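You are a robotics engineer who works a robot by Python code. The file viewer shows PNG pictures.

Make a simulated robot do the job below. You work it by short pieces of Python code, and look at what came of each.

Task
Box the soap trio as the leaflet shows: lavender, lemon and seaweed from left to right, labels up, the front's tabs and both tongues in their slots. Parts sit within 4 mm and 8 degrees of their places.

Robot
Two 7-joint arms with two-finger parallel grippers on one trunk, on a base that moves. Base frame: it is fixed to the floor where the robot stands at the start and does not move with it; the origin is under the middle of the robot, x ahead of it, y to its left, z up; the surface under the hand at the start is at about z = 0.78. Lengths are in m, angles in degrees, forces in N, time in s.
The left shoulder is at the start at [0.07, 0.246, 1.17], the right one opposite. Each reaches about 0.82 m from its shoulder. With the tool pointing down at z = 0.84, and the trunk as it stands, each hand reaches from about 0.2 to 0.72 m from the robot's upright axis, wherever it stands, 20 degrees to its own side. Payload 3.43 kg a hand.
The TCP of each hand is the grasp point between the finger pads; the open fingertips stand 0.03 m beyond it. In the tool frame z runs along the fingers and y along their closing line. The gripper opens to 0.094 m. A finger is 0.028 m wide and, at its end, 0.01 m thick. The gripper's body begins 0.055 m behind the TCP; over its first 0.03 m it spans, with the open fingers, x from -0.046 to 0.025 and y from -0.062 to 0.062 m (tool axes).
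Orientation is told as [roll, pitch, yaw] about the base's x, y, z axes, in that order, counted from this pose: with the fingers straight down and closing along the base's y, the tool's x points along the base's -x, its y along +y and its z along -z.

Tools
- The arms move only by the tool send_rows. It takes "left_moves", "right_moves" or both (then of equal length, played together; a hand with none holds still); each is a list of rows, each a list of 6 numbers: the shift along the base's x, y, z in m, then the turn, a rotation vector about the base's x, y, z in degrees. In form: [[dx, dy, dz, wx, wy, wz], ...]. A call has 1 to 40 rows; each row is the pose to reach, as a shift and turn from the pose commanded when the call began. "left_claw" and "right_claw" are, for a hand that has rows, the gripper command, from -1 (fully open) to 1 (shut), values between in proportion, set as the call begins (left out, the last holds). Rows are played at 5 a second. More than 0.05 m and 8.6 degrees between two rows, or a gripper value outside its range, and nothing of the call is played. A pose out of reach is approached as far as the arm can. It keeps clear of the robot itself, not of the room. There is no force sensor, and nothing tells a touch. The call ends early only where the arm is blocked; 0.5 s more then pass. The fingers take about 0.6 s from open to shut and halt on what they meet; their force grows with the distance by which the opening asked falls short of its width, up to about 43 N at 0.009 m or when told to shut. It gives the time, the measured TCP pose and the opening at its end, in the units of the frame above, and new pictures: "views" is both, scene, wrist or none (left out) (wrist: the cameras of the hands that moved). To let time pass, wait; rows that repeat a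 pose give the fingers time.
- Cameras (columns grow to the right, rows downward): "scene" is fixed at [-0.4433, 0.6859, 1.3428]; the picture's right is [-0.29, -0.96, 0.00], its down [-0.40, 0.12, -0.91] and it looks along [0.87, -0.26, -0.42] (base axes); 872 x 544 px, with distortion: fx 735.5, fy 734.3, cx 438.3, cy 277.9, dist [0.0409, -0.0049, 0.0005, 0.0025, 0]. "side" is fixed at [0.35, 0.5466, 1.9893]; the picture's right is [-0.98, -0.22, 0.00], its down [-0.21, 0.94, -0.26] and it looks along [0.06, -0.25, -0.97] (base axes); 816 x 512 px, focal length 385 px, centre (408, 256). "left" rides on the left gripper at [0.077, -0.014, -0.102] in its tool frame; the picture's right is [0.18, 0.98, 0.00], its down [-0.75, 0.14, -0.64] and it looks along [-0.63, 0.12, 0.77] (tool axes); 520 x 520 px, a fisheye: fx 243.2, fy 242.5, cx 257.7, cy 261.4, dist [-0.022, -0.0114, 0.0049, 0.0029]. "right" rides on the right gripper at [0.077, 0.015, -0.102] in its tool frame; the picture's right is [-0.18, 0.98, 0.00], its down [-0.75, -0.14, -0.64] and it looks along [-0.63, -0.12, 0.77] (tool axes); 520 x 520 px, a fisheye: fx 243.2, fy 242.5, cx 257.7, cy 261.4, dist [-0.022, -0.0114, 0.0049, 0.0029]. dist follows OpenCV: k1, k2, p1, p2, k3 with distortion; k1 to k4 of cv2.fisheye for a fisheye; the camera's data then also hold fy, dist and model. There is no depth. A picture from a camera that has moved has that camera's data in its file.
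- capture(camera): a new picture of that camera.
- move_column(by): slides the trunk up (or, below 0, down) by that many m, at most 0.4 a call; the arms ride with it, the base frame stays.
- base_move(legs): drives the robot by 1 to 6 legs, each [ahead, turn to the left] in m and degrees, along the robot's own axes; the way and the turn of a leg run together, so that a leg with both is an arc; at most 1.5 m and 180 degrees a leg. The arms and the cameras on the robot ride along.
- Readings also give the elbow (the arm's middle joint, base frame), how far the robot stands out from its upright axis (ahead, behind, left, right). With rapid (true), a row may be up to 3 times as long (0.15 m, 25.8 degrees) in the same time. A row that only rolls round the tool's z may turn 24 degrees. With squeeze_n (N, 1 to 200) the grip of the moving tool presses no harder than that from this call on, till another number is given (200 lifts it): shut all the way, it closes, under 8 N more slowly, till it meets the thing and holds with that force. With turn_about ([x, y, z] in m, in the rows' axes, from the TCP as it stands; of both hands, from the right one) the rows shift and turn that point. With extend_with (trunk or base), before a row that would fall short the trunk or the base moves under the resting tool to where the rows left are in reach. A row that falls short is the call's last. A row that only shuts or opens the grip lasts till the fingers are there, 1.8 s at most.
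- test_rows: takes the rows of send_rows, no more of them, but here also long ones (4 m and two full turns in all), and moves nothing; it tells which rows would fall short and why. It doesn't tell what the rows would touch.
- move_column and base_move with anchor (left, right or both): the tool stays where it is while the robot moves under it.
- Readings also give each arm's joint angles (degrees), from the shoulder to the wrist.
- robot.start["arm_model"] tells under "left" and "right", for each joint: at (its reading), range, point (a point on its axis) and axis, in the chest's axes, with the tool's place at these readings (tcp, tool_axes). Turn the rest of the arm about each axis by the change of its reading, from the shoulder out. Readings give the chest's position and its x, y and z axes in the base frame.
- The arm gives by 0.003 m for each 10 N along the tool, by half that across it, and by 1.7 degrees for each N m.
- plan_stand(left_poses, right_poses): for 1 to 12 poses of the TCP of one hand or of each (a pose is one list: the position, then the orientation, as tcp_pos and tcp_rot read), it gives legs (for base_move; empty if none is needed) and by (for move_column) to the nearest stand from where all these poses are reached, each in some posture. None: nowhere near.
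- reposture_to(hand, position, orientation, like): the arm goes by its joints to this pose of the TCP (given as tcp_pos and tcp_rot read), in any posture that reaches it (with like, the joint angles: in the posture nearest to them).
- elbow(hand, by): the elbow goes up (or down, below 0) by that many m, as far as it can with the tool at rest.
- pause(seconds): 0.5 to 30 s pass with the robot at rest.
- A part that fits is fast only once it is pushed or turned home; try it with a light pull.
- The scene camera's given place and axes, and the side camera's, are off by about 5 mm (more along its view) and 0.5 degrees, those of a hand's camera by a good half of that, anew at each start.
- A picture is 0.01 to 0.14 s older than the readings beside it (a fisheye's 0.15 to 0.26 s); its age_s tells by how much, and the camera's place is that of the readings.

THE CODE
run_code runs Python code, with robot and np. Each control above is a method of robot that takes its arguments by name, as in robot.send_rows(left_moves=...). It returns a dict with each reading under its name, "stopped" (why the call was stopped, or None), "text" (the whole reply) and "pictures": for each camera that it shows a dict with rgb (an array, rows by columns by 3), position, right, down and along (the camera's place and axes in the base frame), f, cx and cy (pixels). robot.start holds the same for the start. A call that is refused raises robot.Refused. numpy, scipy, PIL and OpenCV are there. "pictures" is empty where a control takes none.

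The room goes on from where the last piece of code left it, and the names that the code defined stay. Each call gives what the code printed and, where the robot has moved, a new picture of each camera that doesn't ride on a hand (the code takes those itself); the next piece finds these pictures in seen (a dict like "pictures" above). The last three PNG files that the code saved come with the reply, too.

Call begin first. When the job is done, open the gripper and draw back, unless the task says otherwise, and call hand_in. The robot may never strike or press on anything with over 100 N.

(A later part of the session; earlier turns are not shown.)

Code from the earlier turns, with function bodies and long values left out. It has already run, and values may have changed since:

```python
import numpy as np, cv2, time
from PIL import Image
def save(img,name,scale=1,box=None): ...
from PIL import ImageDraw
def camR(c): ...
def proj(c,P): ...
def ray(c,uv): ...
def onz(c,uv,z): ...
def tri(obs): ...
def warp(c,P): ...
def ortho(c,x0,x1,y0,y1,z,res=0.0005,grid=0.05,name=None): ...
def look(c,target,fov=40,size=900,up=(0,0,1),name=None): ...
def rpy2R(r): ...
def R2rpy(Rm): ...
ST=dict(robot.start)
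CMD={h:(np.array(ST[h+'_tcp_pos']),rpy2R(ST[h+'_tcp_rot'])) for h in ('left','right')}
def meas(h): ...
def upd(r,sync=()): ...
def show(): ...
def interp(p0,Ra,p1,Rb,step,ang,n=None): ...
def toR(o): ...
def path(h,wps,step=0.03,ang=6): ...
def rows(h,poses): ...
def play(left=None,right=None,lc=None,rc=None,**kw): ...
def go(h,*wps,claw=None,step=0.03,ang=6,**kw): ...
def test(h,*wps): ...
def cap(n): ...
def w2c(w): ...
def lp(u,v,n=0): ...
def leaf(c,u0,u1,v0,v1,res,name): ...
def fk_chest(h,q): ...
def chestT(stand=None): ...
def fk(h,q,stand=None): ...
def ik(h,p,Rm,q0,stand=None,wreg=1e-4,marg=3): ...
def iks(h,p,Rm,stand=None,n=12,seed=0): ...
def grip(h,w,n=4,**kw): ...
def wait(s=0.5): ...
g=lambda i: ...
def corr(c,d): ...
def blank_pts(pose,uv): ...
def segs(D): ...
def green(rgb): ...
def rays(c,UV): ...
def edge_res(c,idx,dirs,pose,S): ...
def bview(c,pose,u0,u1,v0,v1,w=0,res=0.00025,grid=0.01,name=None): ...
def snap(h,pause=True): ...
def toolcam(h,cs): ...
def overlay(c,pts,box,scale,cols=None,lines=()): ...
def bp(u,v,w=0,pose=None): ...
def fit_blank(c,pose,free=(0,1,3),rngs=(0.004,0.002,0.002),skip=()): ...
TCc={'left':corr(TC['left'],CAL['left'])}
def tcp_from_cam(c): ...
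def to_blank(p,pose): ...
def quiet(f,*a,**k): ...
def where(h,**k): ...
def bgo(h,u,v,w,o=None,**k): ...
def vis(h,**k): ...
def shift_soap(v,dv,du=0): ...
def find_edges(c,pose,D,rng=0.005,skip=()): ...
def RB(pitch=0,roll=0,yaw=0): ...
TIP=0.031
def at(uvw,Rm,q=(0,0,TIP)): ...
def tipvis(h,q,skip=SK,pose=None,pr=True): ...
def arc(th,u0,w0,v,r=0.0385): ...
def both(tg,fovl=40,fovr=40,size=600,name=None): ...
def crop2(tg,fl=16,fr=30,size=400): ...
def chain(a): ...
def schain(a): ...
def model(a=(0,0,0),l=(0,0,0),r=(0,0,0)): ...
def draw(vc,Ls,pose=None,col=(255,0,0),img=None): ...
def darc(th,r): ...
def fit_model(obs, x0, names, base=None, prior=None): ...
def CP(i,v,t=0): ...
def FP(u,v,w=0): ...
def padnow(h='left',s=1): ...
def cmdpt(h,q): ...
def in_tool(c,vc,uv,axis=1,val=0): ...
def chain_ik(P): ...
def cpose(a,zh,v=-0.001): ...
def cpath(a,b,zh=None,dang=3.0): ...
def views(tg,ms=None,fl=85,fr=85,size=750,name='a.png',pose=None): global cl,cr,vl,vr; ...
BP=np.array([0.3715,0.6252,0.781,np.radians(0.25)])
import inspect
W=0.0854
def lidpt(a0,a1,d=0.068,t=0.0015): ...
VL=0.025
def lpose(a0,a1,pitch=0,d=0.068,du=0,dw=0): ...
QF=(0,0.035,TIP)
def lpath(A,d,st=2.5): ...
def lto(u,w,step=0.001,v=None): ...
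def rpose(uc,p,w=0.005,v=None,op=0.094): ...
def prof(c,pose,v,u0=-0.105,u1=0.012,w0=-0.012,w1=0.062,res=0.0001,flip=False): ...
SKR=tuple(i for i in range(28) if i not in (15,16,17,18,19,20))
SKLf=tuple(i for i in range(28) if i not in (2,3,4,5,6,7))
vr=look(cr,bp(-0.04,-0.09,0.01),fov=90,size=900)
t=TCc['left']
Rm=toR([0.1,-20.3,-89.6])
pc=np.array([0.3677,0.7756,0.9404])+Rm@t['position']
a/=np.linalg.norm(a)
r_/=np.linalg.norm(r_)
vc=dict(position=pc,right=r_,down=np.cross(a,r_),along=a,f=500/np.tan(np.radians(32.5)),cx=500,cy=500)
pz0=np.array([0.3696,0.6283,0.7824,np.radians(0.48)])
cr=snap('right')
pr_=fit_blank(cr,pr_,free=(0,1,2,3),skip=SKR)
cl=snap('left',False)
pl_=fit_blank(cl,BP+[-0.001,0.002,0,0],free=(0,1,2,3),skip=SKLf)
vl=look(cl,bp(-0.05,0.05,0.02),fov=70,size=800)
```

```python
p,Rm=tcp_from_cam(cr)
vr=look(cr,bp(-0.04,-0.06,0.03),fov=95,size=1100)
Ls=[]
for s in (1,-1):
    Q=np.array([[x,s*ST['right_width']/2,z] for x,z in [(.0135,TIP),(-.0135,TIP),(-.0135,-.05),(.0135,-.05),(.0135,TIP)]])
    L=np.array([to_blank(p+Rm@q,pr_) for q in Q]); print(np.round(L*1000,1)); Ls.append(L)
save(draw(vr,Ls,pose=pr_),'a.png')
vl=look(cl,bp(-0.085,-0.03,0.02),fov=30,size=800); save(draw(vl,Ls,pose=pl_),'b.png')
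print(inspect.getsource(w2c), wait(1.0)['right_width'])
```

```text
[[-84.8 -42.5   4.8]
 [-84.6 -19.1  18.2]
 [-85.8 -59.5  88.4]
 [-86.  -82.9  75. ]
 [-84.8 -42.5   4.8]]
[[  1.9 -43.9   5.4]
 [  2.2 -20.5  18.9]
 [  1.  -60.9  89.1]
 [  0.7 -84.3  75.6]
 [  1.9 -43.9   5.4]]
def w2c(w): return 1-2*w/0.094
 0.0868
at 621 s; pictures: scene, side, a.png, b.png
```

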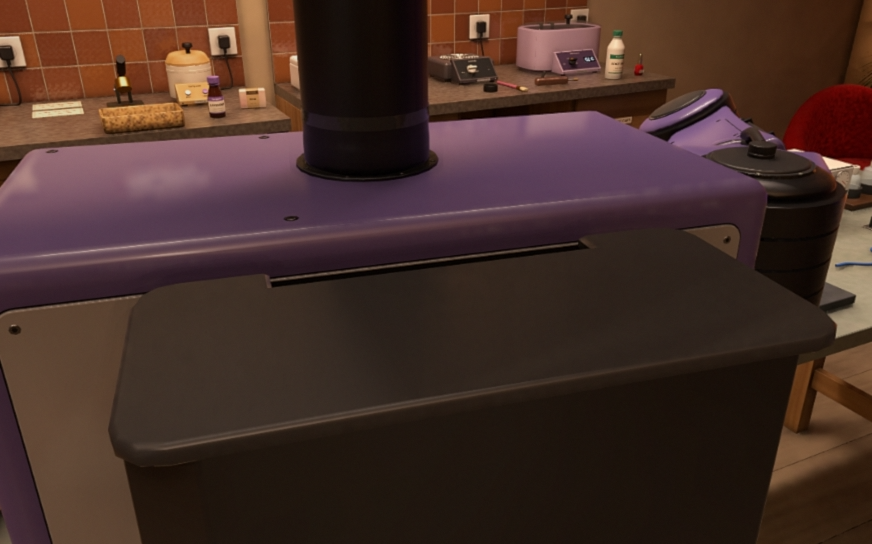

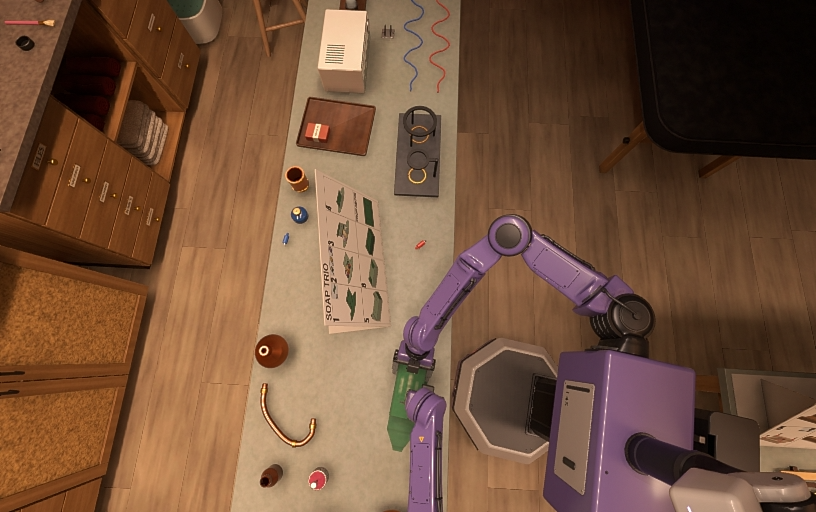

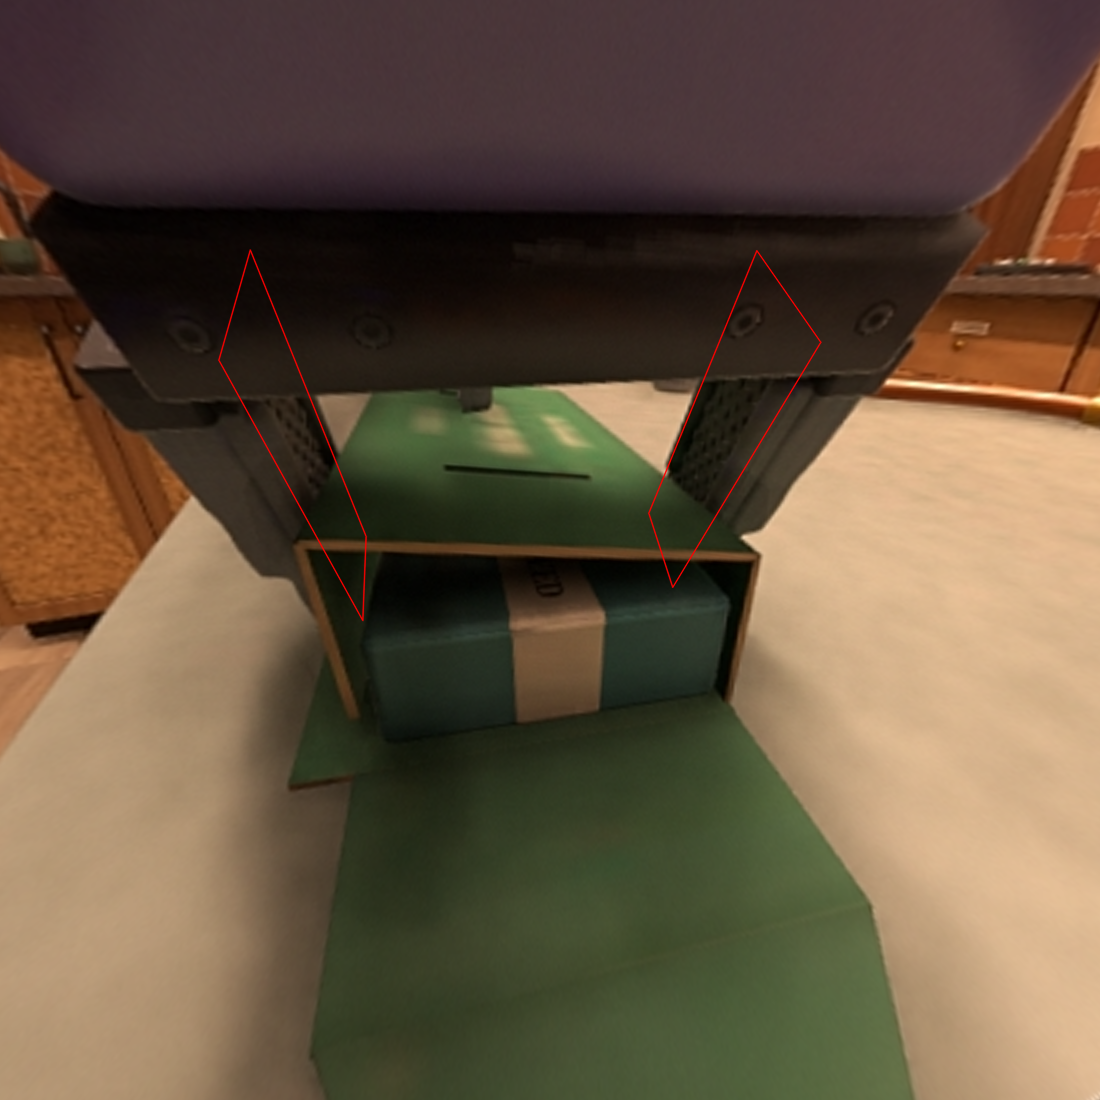

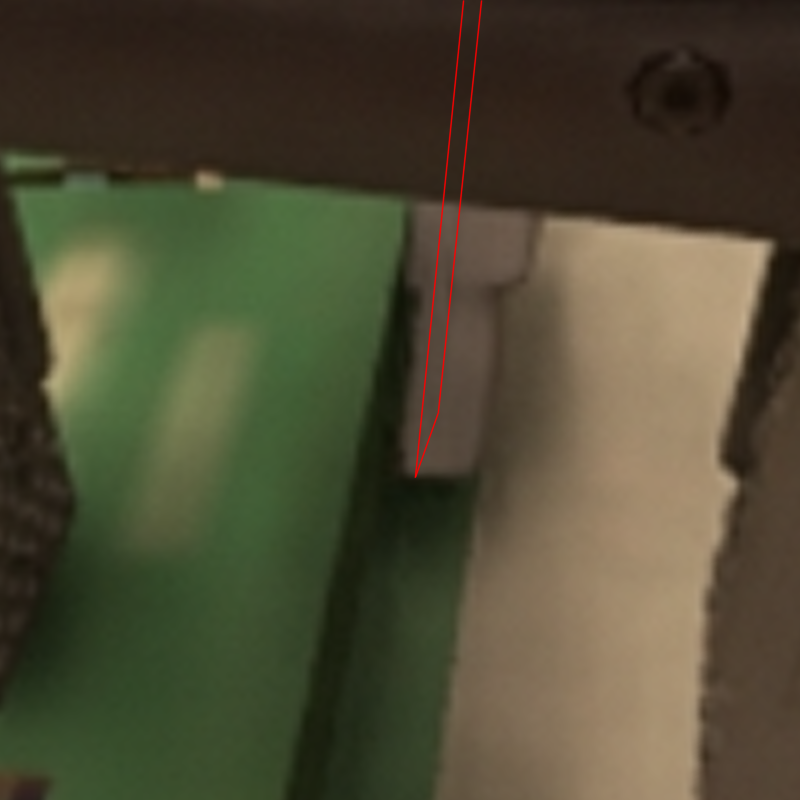

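```python
grip('right',0.094,n=3)
play(right=[rpose(-0.091+0.004*t,6*t,0.005) for t in np.linspace(0,1,7)[1:]]); show()
def rprof(name='a.png'):
    global cr,pr_
    cr=snap('right'); pr_=fit_blank(cr,pr_,free=(0,1,2,3),skip=SKR)
    save(prof(cr,pr_,-W),name)
rprof()
```

```text
left [0.2807 0.6519 0.8578] [-0.1, 0.0, -89.8] w 0.0696 j [81.4, 26.9, 80.8, 104.6, -72.2, -95.1, 18.3] elb [0.1927, 0.9666, 1.1162] err mm [0.3 2.1 0.8]
right [0.3294 0.5768 0.8238] [-7.1, -29.5, 93.5] w 0.094 j [93.9, 34.0, 56.7, 102.0, -72.9, -34.4, -23.8] elb [0.1751, 0.2311, 1.1619] err mm [ 0.6  0.6 -0.5]
t 623.8 base [-0.147, 0.6193, -0.2] chest [-0.1471, 0.6185, 1.1604] stopped None
blank fit n 22 rms 0.25 [0.3655 0.6271 0.7805] 2.06
at 624 s; pictures: scene, side, a.png
```

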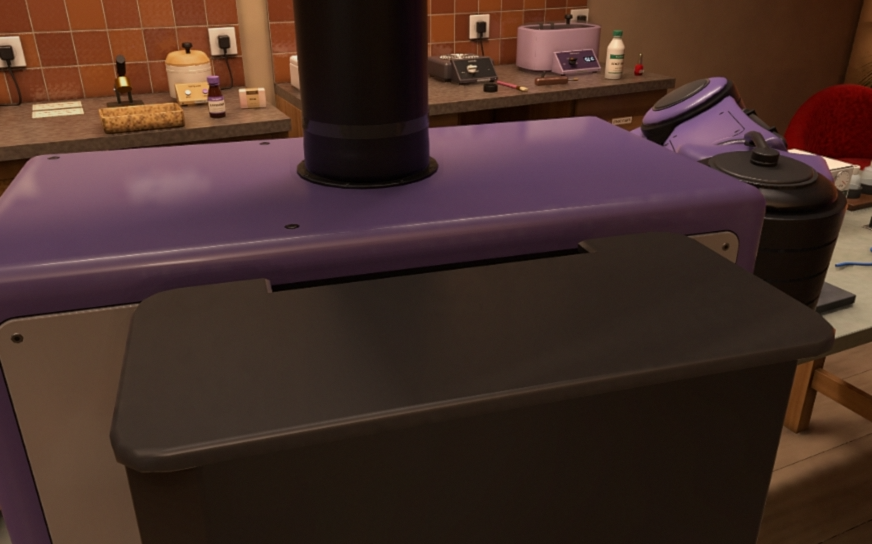

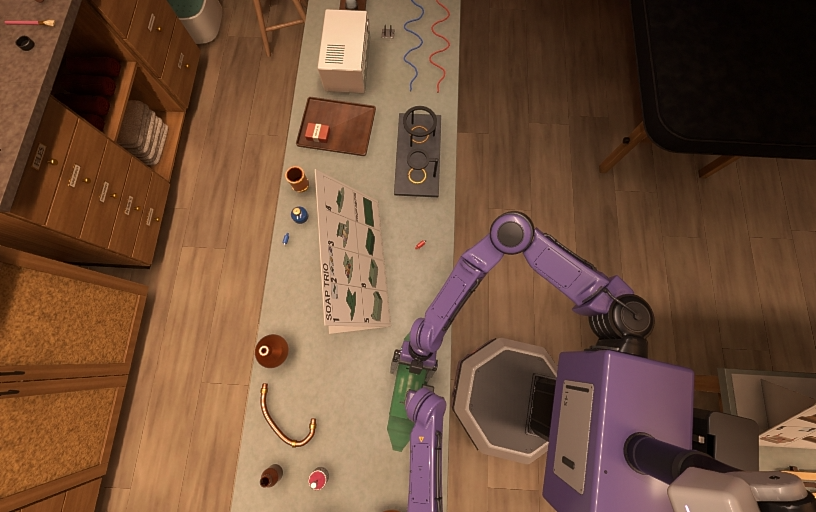

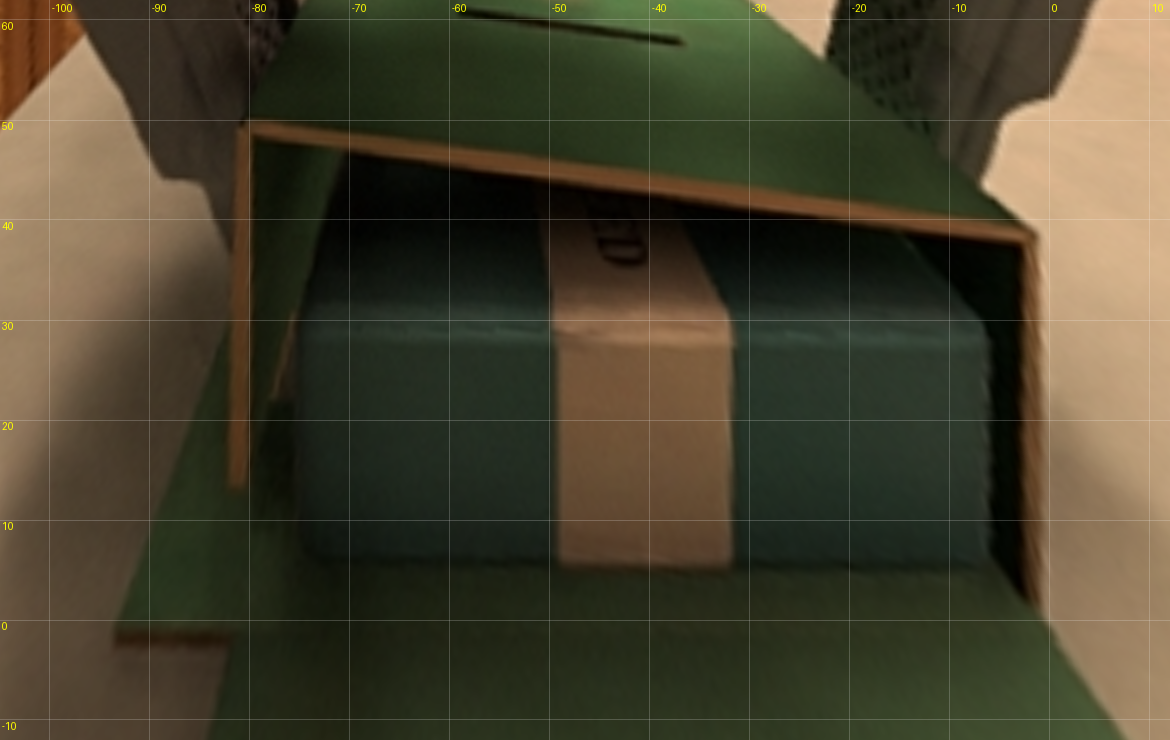

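```python
lto(-0.056,0.040); show(); rprof()
```

```text
left [0.2788 0.6509 0.8554] [-0.1, 0.0, -89.8] w 0.0699 j [81.1, 26.8, 80.6, 104.4, -72.7, -94.7, 18.2] elb [0.1948, 0.9666, 1.1136] err mm [-1.6  1.1  3.4]
right [0.3293 0.577  0.8235] [-7.2, -29.5, 93.7] w 0.094 j [93.9, 33.9, 56.7, 101.9, -73.1, -34.4, -23.7] elb [0.1751, 0.2311, 1.1619] err mm [ 0.5  0.8 -0.8]
t 625.7 base [-0.1471, 0.6193, -0.2] chest [-0.1472, 0.6185, 1.1605] stopped None
blank fit n 22 rms 0.27 [0.3656 0.627  0.7805] 1.99
at 626 s; pictures: scene, side, a.png
```

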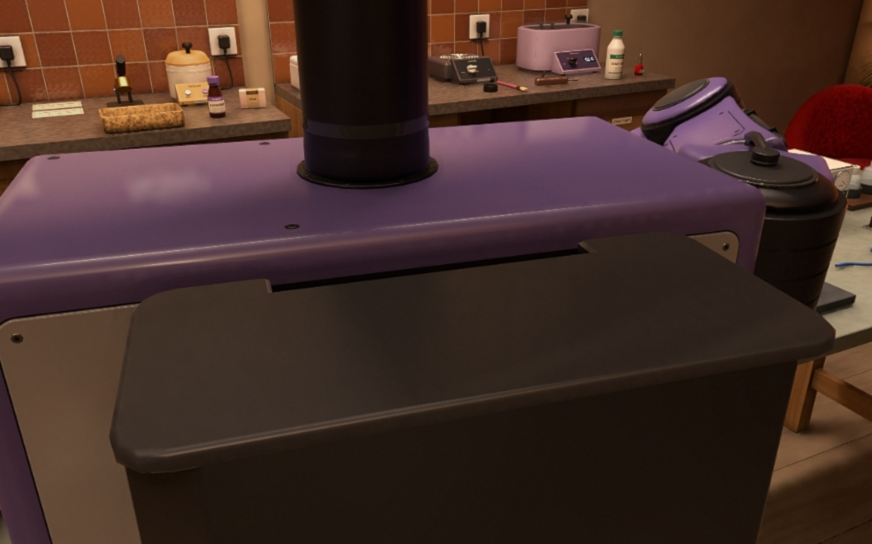

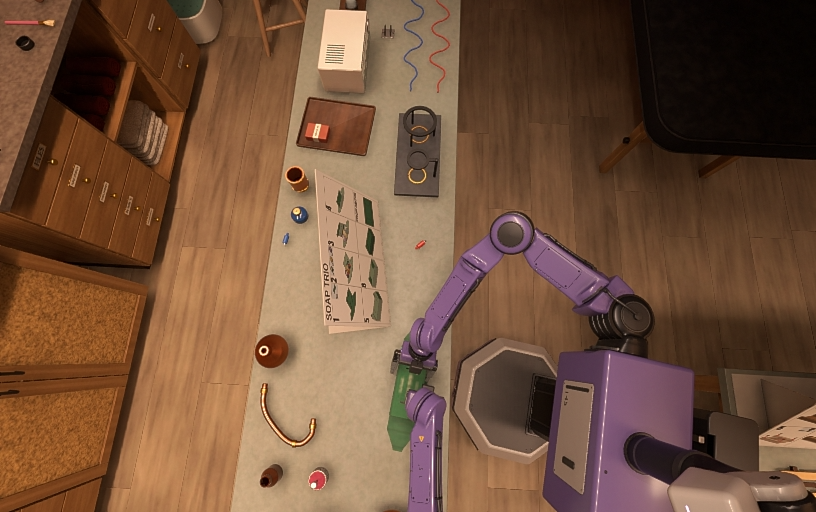

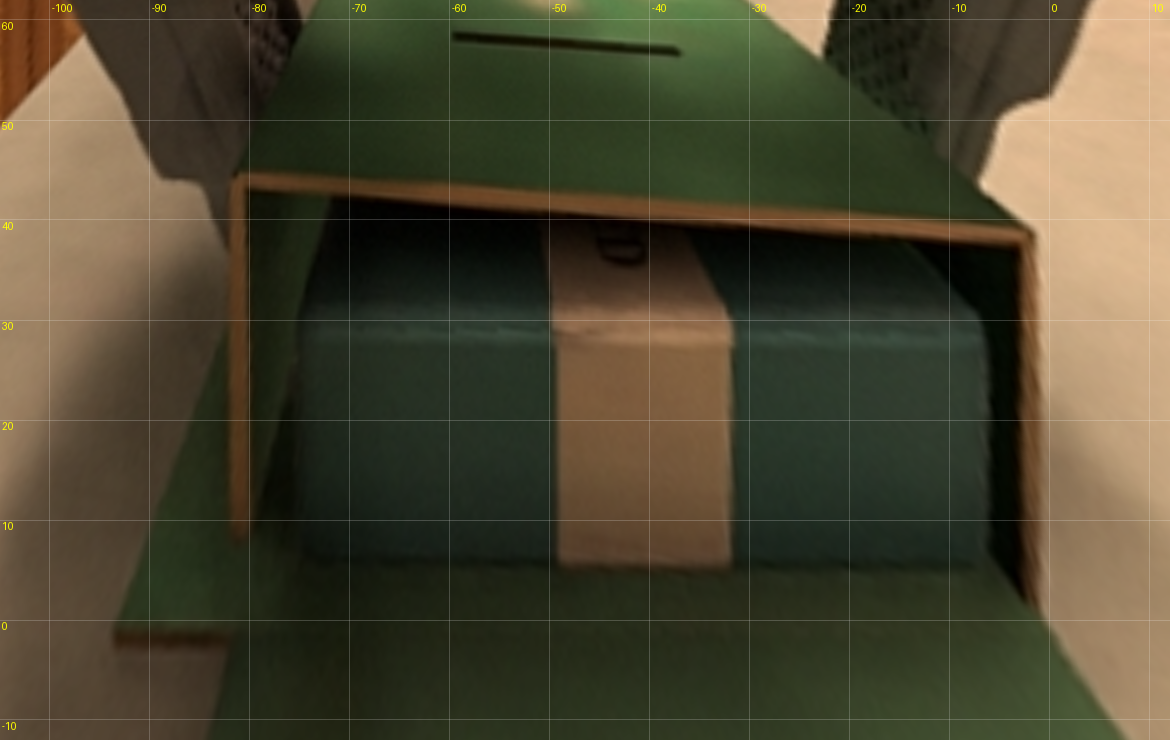

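```python
go('right',rpose(-0.088,6,0.005)); lto(-0.056,0.037); show(); rprof()
```

```text
left [0.2789 0.6515 0.8515] [-0.1, 0.0, -89.9] w 0.0699 j [80.8, 26.7, 80.3, 104.2, -73.2, -94.3, 18.0] elb [0.19, 0.969, 1.1086] err mm [-1.5  1.7  2.5]
right [0.3276 0.5778 0.8226] [-7.2, -29.5, 93.8] w 0.094 j [94.0, 33.9, 56.6, 102.2, -73.3, -34.2, -23.4] elb [0.1751, 0.2311, 1.1619] err mm [-0.2  1.6 -1.7]
t 627.9 base [-0.1471, 0.6193, -0.2] chest [-0.1472, 0.6185, 1.1605] stopped None
blank fit n 22 rms 0.24 [0.3665 0.6275 0.7809] 1.94
at 628 s; pictures: scene, side, a.png
```

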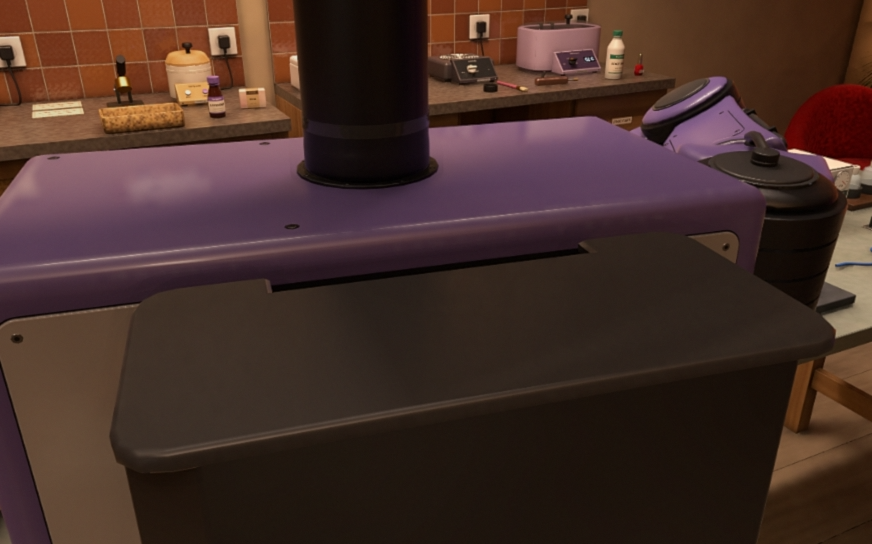

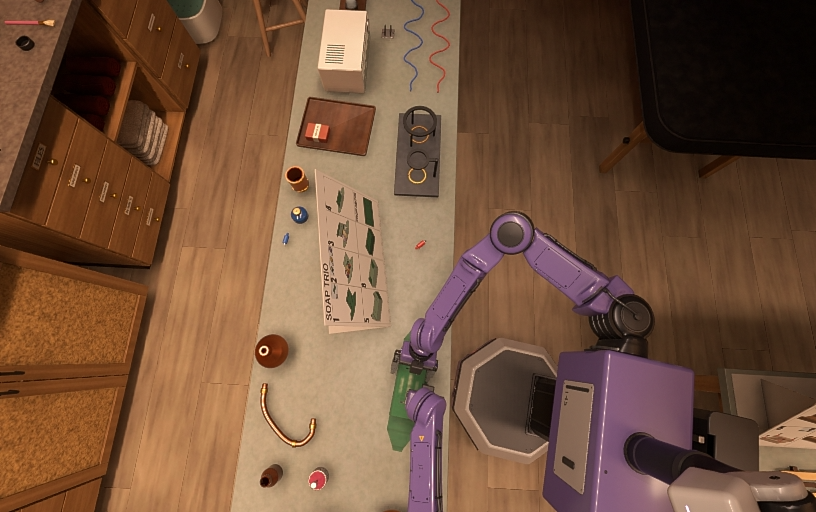

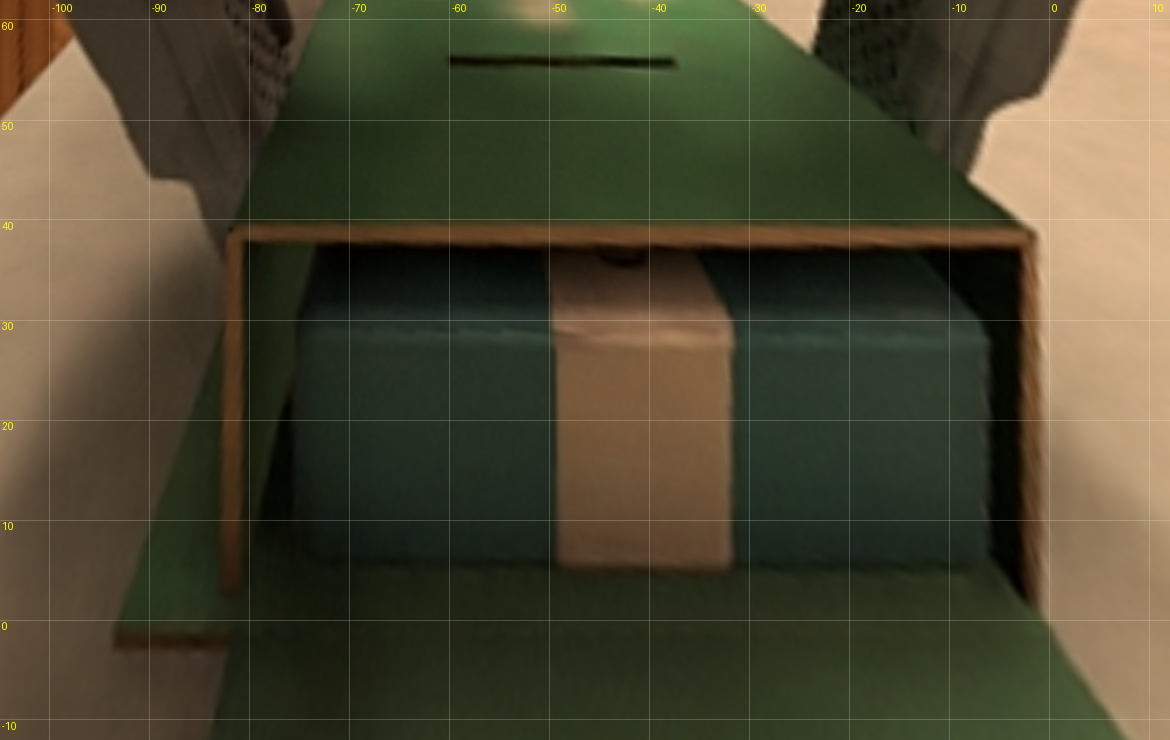

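```python
lto(-0.056,0.033); wait(1.0); show(); rprof()
```

```text
left [0.2788 0.6507 0.8502] [0.7, 0.0, -89.8] w 0.0695 j [80.8, 26.6, 80.1, 104.4, -74.2, -93.9, 18.3] elb [0.19, 0.969, 1.1086] err mm [-1.6  0.9  5.2]
right [0.327  0.5779 0.8235] [-7.3, -29.5, 93.8] w 0.094 j [94.0, 33.9, 56.6, 102.2, -73.2, -34.3, -23.5] elb [0.1751, 0.2311, 1.1619] err mm [-0.8  1.7 -0.8]
t 630.5 base [-0.147, 0.6193, -0.2] chest [-0.1491, 0.6189, 1.161] stopped None
blank fit n 22 rms 0.24 [0.3666 0.6265 0.7788] 1.8
at 631 s; pictures: scene, side, a.png
```

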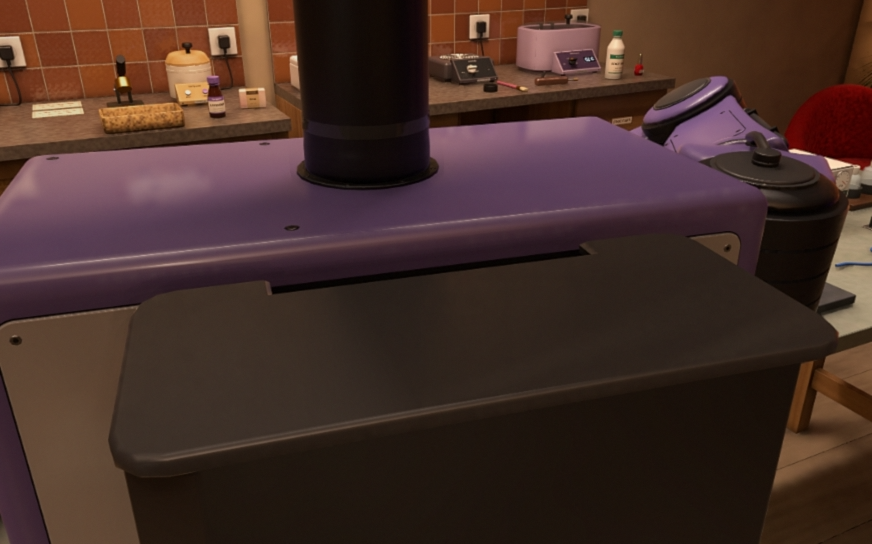

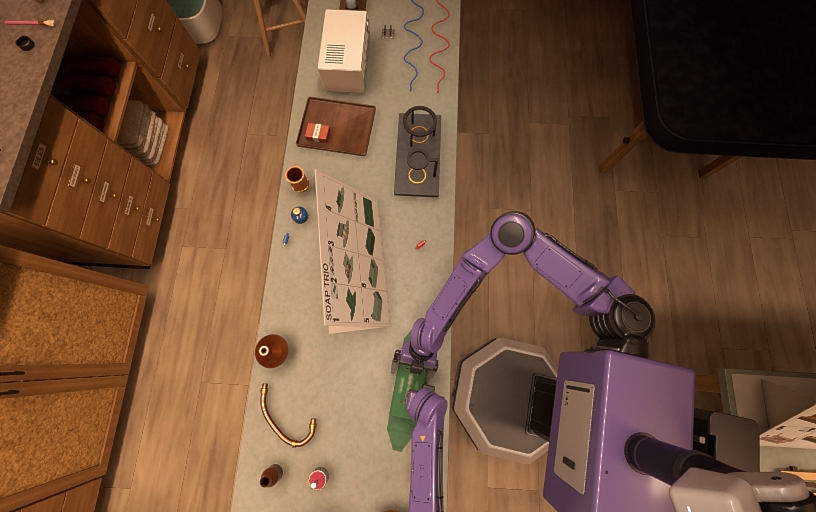

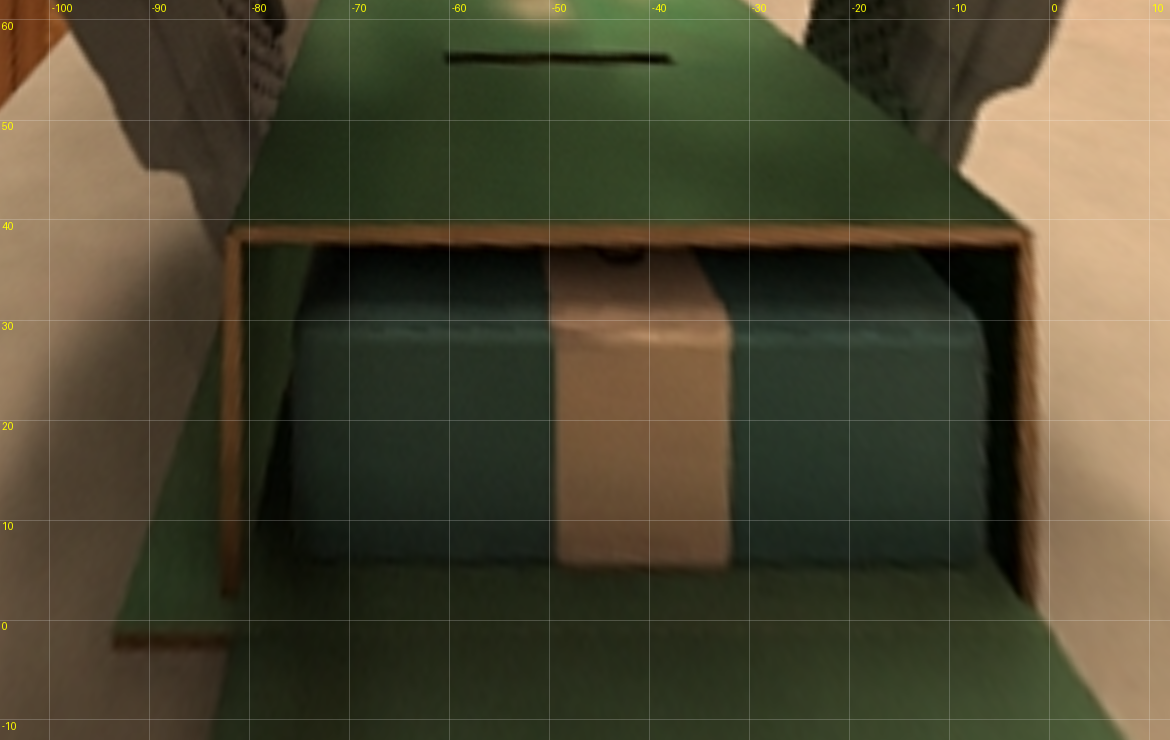

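```python
lto(-0.056,0.046); wait(0.5); show(); rprof()
cl=snap('left',False); vl=look(cl,bp(-0.07,0.04,0.01),fov=45,size=900); save(vl['rgb'],'b.png')
```

```text
left [0.2787 0.6509 0.8579] [-0.1, 0.0, -89.7] w 0.0698 j [82.1, 26.7, 80.1, 104.6, -71.8, -94.5, 18.1] elb [0.1932, 0.9686, 1.1157] err mm [-1.7  1.1 -0.1]
right [0.3283 0.5788 0.8235] [-7.0, -29.5, 93.6] w 0.094 j [94.0, 33.9, 56.6, 102.2, -73.1, -34.4, -23.5] elb [0.1751, 0.2311, 1.1619] err mm [ 0.5  2.6 -0.8]
t 634.6 base [-0.147, 0.6193, -0.2] chest [-0.1474, 0.6183, 1.1612] stopped None
blank fit n 22 rms 0.24 [0.3673 0.627  0.7805] 1.95
at 635 s; pictures: scene, side, a.png, b.png
```

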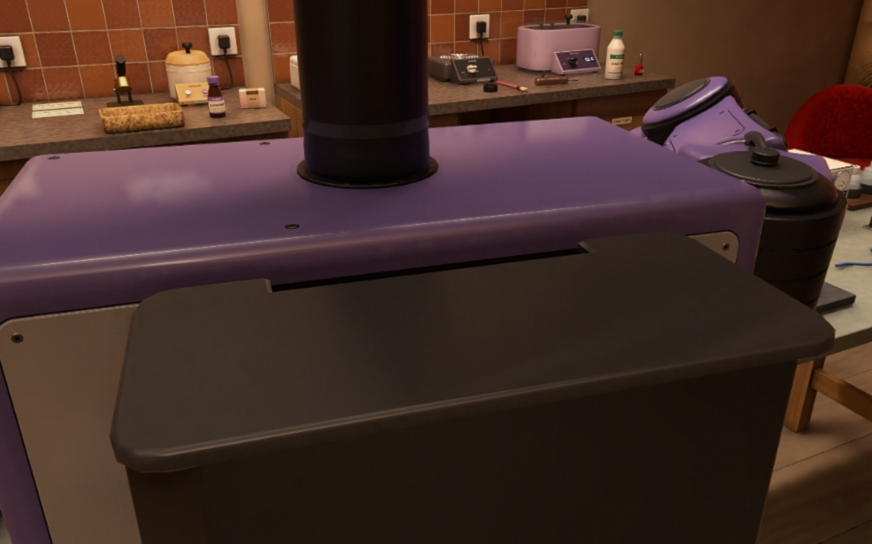

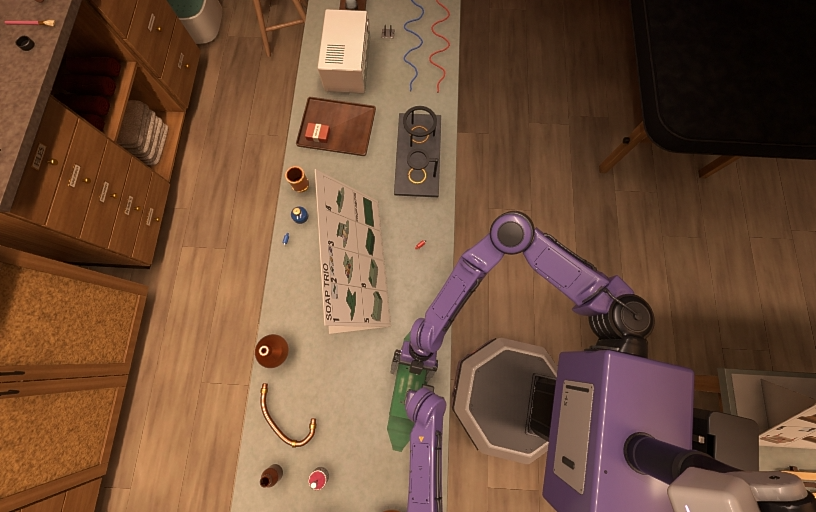

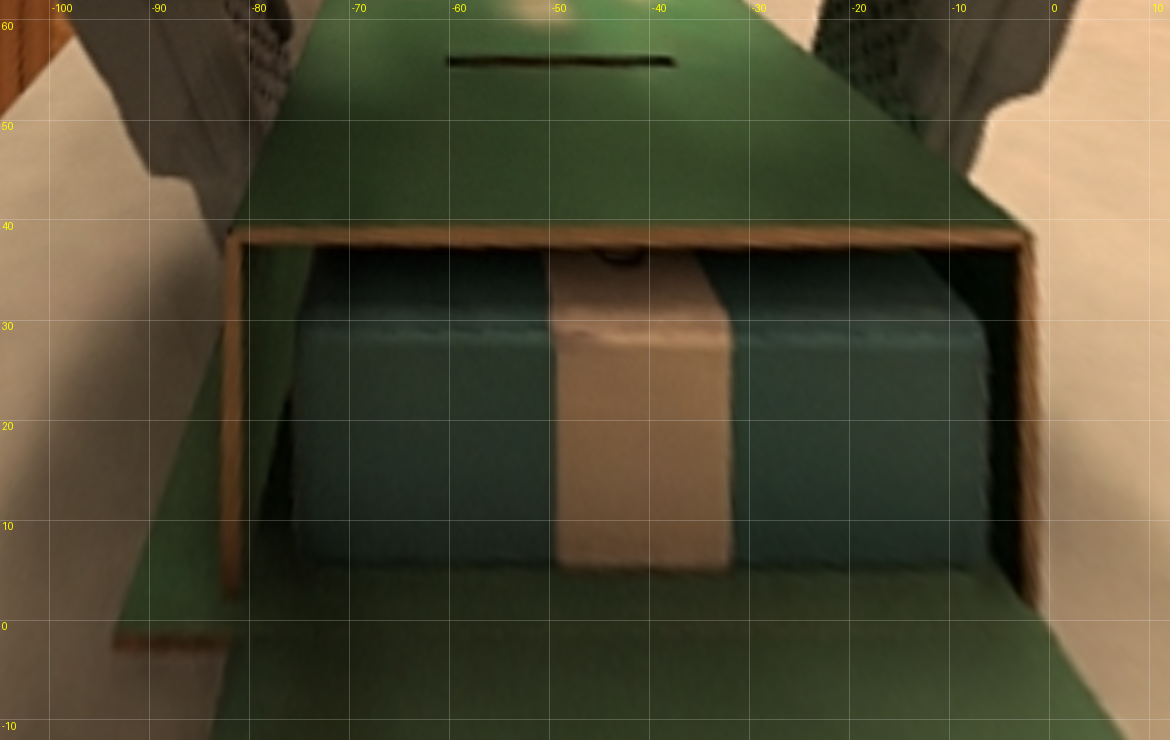

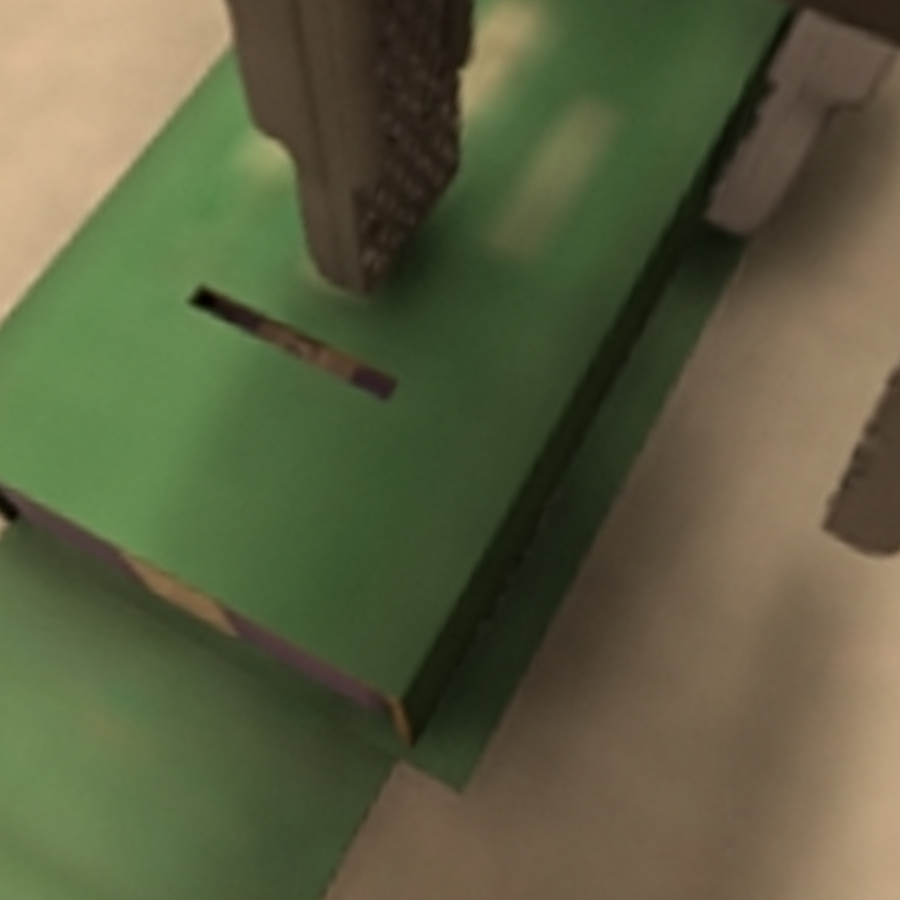

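```python
go('right',rpose(-0.0925,6,0.008),step=0.002); wait(2.0); show(); rprof()
```

```text
left [0.2788 0.6509 0.8578] [-0.2, 0.0, -89.7] w 0.0698 j [82.1, 26.7, 80.1, 104.6, -71.8, -94.5, 18.1] elb [0.1932, 0.9686, 1.1157] err mm [-1.6  1.1 -0.2]
right [0.3248 0.5777 0.8265] [-7.2, -29.5, 93.7] w 0.094 j [94.8, 34.2, 56.1, 103.4, -74.0, -34.0, -22.3] elb [0.1737, 0.232, 1.1638] err mm [ 1.5  1.5 -0.8]
t 638.0 base [-0.147, 0.6193, -0.2] chest [-0.1473, 0.6183, 1.1612] stopped None
blank fit n 20 rms 0.17 [0.3684 0.6252 0.7804] 0.89
at 639 s; pictures: scene, side, a.png
```

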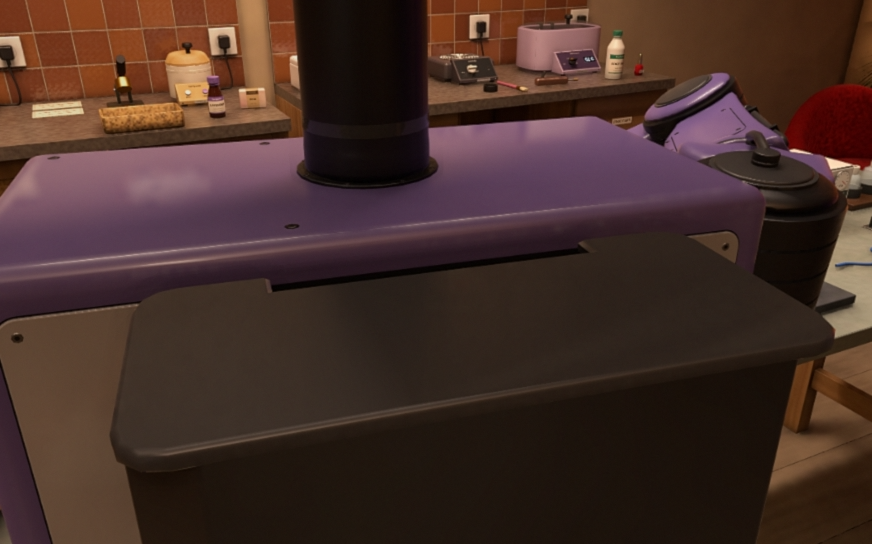

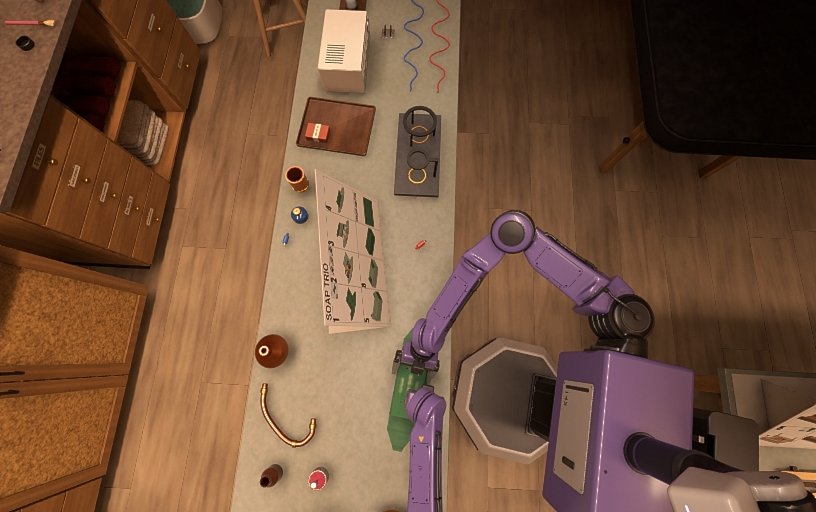

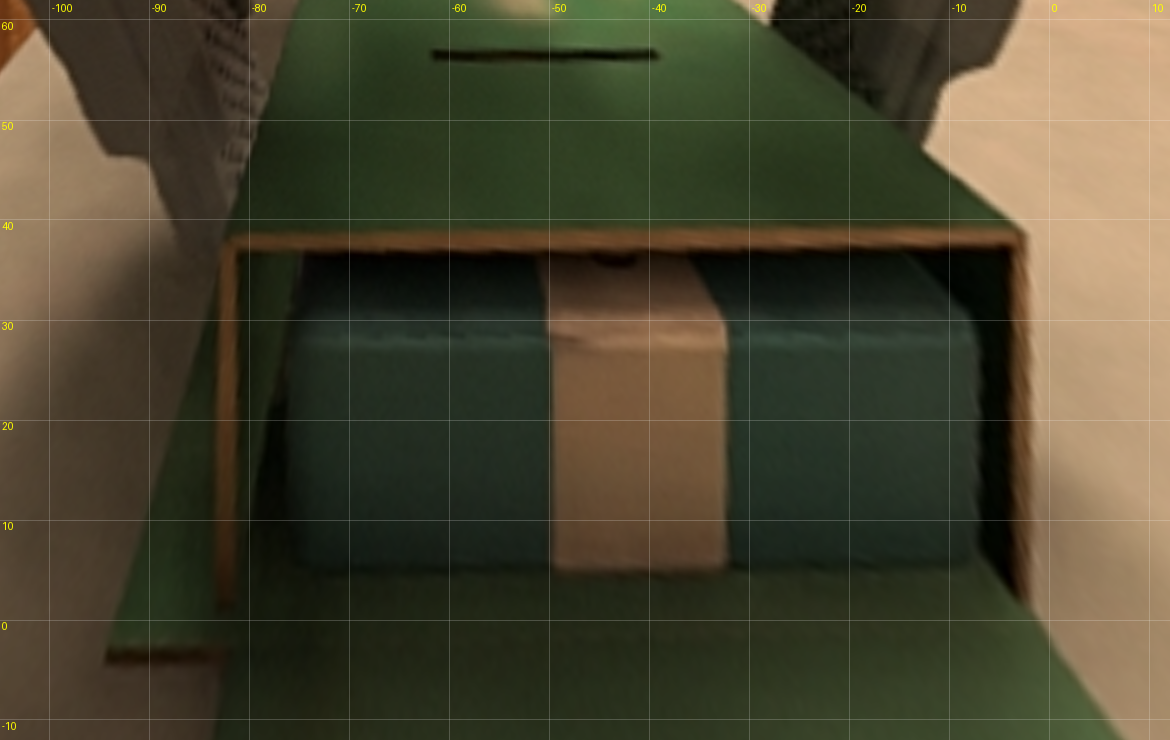

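```python
p,Rm=CMD['right']; go('right',(p+[0,-0.02,0.05],Rm),step=0.015)
go('right',at((-0.044,-0.125,0.06),RB(0,0,90)))
go('left',at((-0.056,VL,0.075),RB(0,0,-90),QF),at((-0.046,0.125,0.06),RB(0,0,-90)),claw=-1); show()
cl=snap('left'); cr=snap('right',False)
pl_=fit_blank(cl,pl_,free=(0,1,2,3),skip=SKLf); pr_=fit_blank(cr,pr_,free=(0,1,2,3),skip=SKR)
vl=look(cl,bp(-0.044,0.10,0.0),fov=70,size=750); vr=look(cr,bp(-0.044,-0.10,0.0),fov=70,size=750)
LW=0.039; LF=0.0365
save(np.hstack([draw(vl,model((90,90,90)),pose=pl_),draw(vr,model((90,90,90)),pose=pr_)]),'a.png')
```

```text
left [0.3245 0.7512 0.872 ] [-0.2, -0.1, -89.9] w 0.0935 j [84.3, 41.9, 81.4, 105.4, -68.7, -94.9, 3.3] elb [0.1574, 1.0345, 1.1239] err mm [-0.5  1.2  0. ]
right [0.3278 0.5013 0.8719] [-0.2, 0.3, 90.1] w 0.094 j [112.5, 26.6, 48.1, 103.1, -56.8, -66.2, -7.7] elb [0.1761, 0.2625, 1.2402] err mm [-0.2  1.3 -0.1]
t 643.0 base [-0.147, 0.6193, -0.2] chest [-0.1469, 0.6179, 1.1564] stopped None
blank fit n 33 rms 0.18 [0.3687 0.6285 0.7815] 1.9
blank fit n 34 rms 0.27 [0.3663 0.6254 0.7797] 2.05
at 643 s; pictures: scene, side, a.png
```

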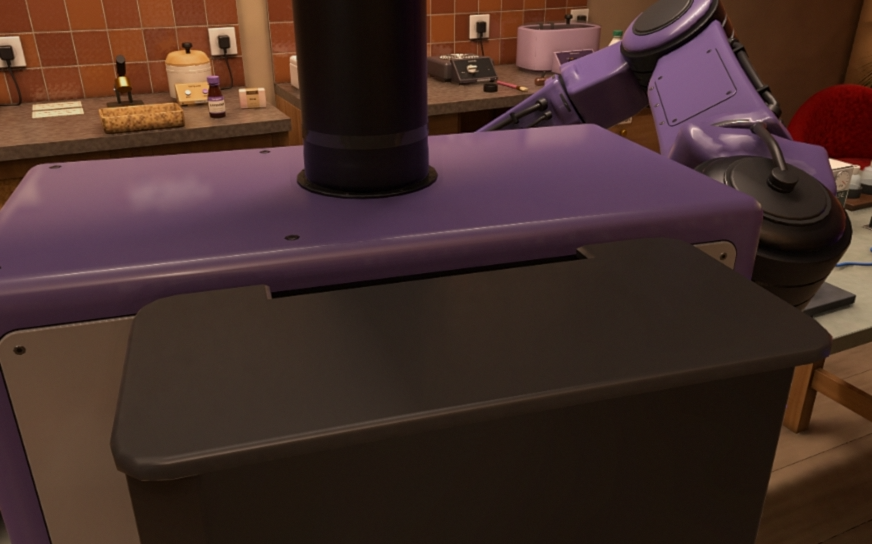

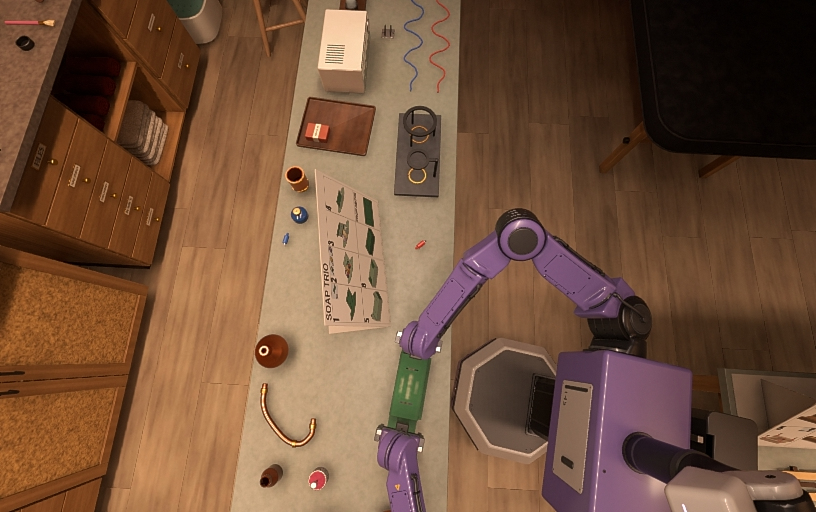

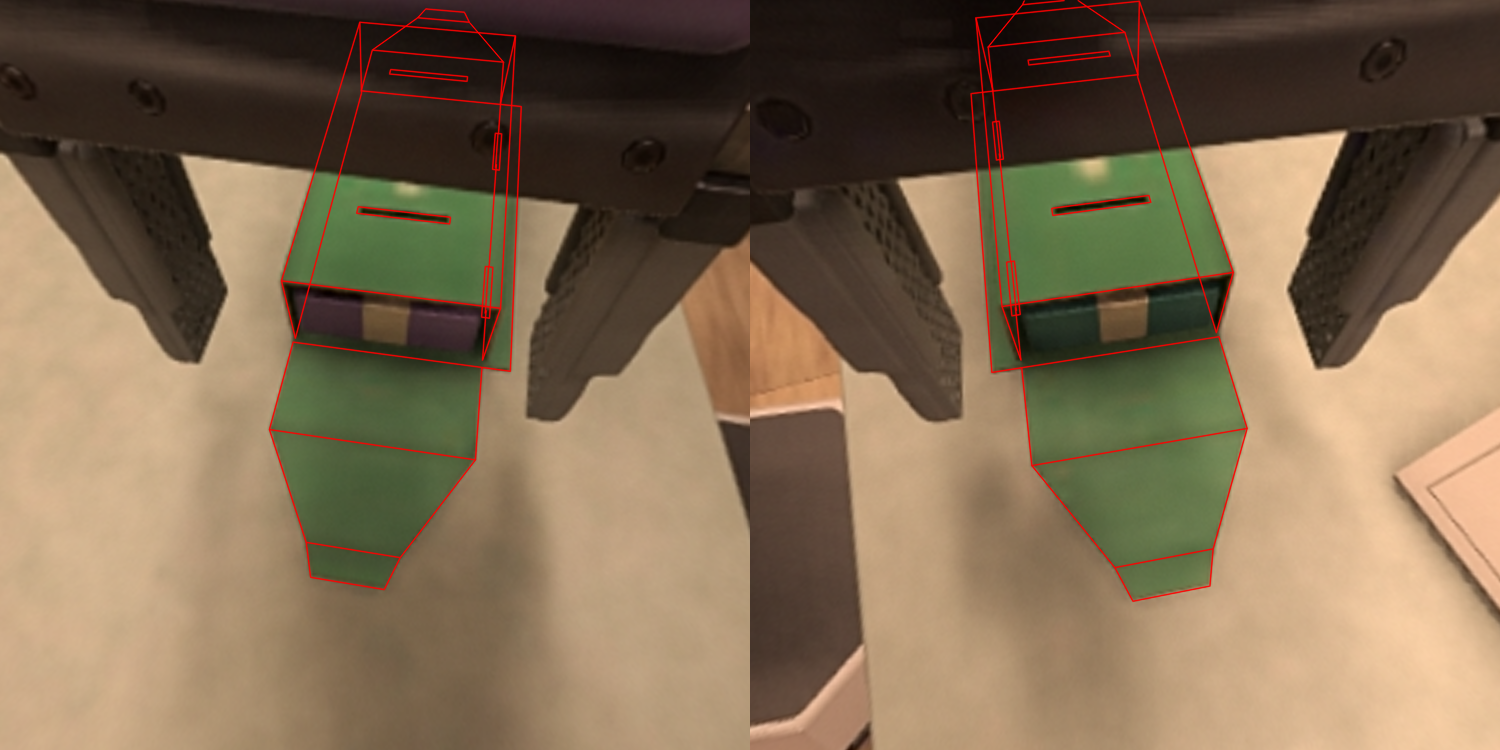

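```python
BPL=np.array([0.3683,0.6280,0.781,np.radians(1.7)]); BPR=np.array([0.3668,0.6257,0.7797,np.radians(1.9)])
UM=-0.0414
BP=BPR
go('right',at((UM,-0.12,0.06),RB(0,8,90)),claw=w2c(0.04),squeeze_n=20)
go('right',at((UM,-0.025,0.055),RB(0,8,90),(0.0135,0,TIP)))
go('right',at((UM,-0.025,0.0375),RB(0,8,90),(0.0135,0,TIP)),step=0.003)
BP=BPL
go('left',at((UM,0.123,0.02),RB(0,0,-90)),step=0.015); go('left',at((UM,0.123,0.004),RB(0,0,-90)),step=0.005); show()
v,cl,pl_=tipvis('left',(0,0,TIP),skip=SKLf,pose=pl_)
vl=look(cl,bp(UM,0.11,0.0),fov=80,size=900); save(draw(vl,model((90,90,90)),pose=pl_),'a.png')
```

```text
left [0.3235 0.752  0.8164] [-0.1, 0.1, -88.7] w 0.0935 j [77.0, 40.2, 81.1, 101.6, -76.9, -89.9, 1.8] elb [0.1579, 1.0311, 1.0995] err mm [0.2 2.3 0.4]
right [0.3277 0.6111 0.8519] [-0.1, -7.4, 91.7] w 0.0395 j [104.6, 13.6, 53.9, 93.0, -55.5, -59.5, -7.7] elb [0.2022, 0.3255, 1.2116] err mm [1.7 2.7 2.1]
t 649.9 base [-0.1471, 0.6193, -0.2] chest [-0.1472, 0.618, 1.1573] stopped None
cmd [-41.4 123.    4. ] read [-41.6 125.1   4.5] vis [-41.2 122.3   6.6] rot [ -0.2   0.1 -88.7] blank [ 0.7  3.  -0.4] 0.3
at 650 s; pictures: scene, side, a.png
```

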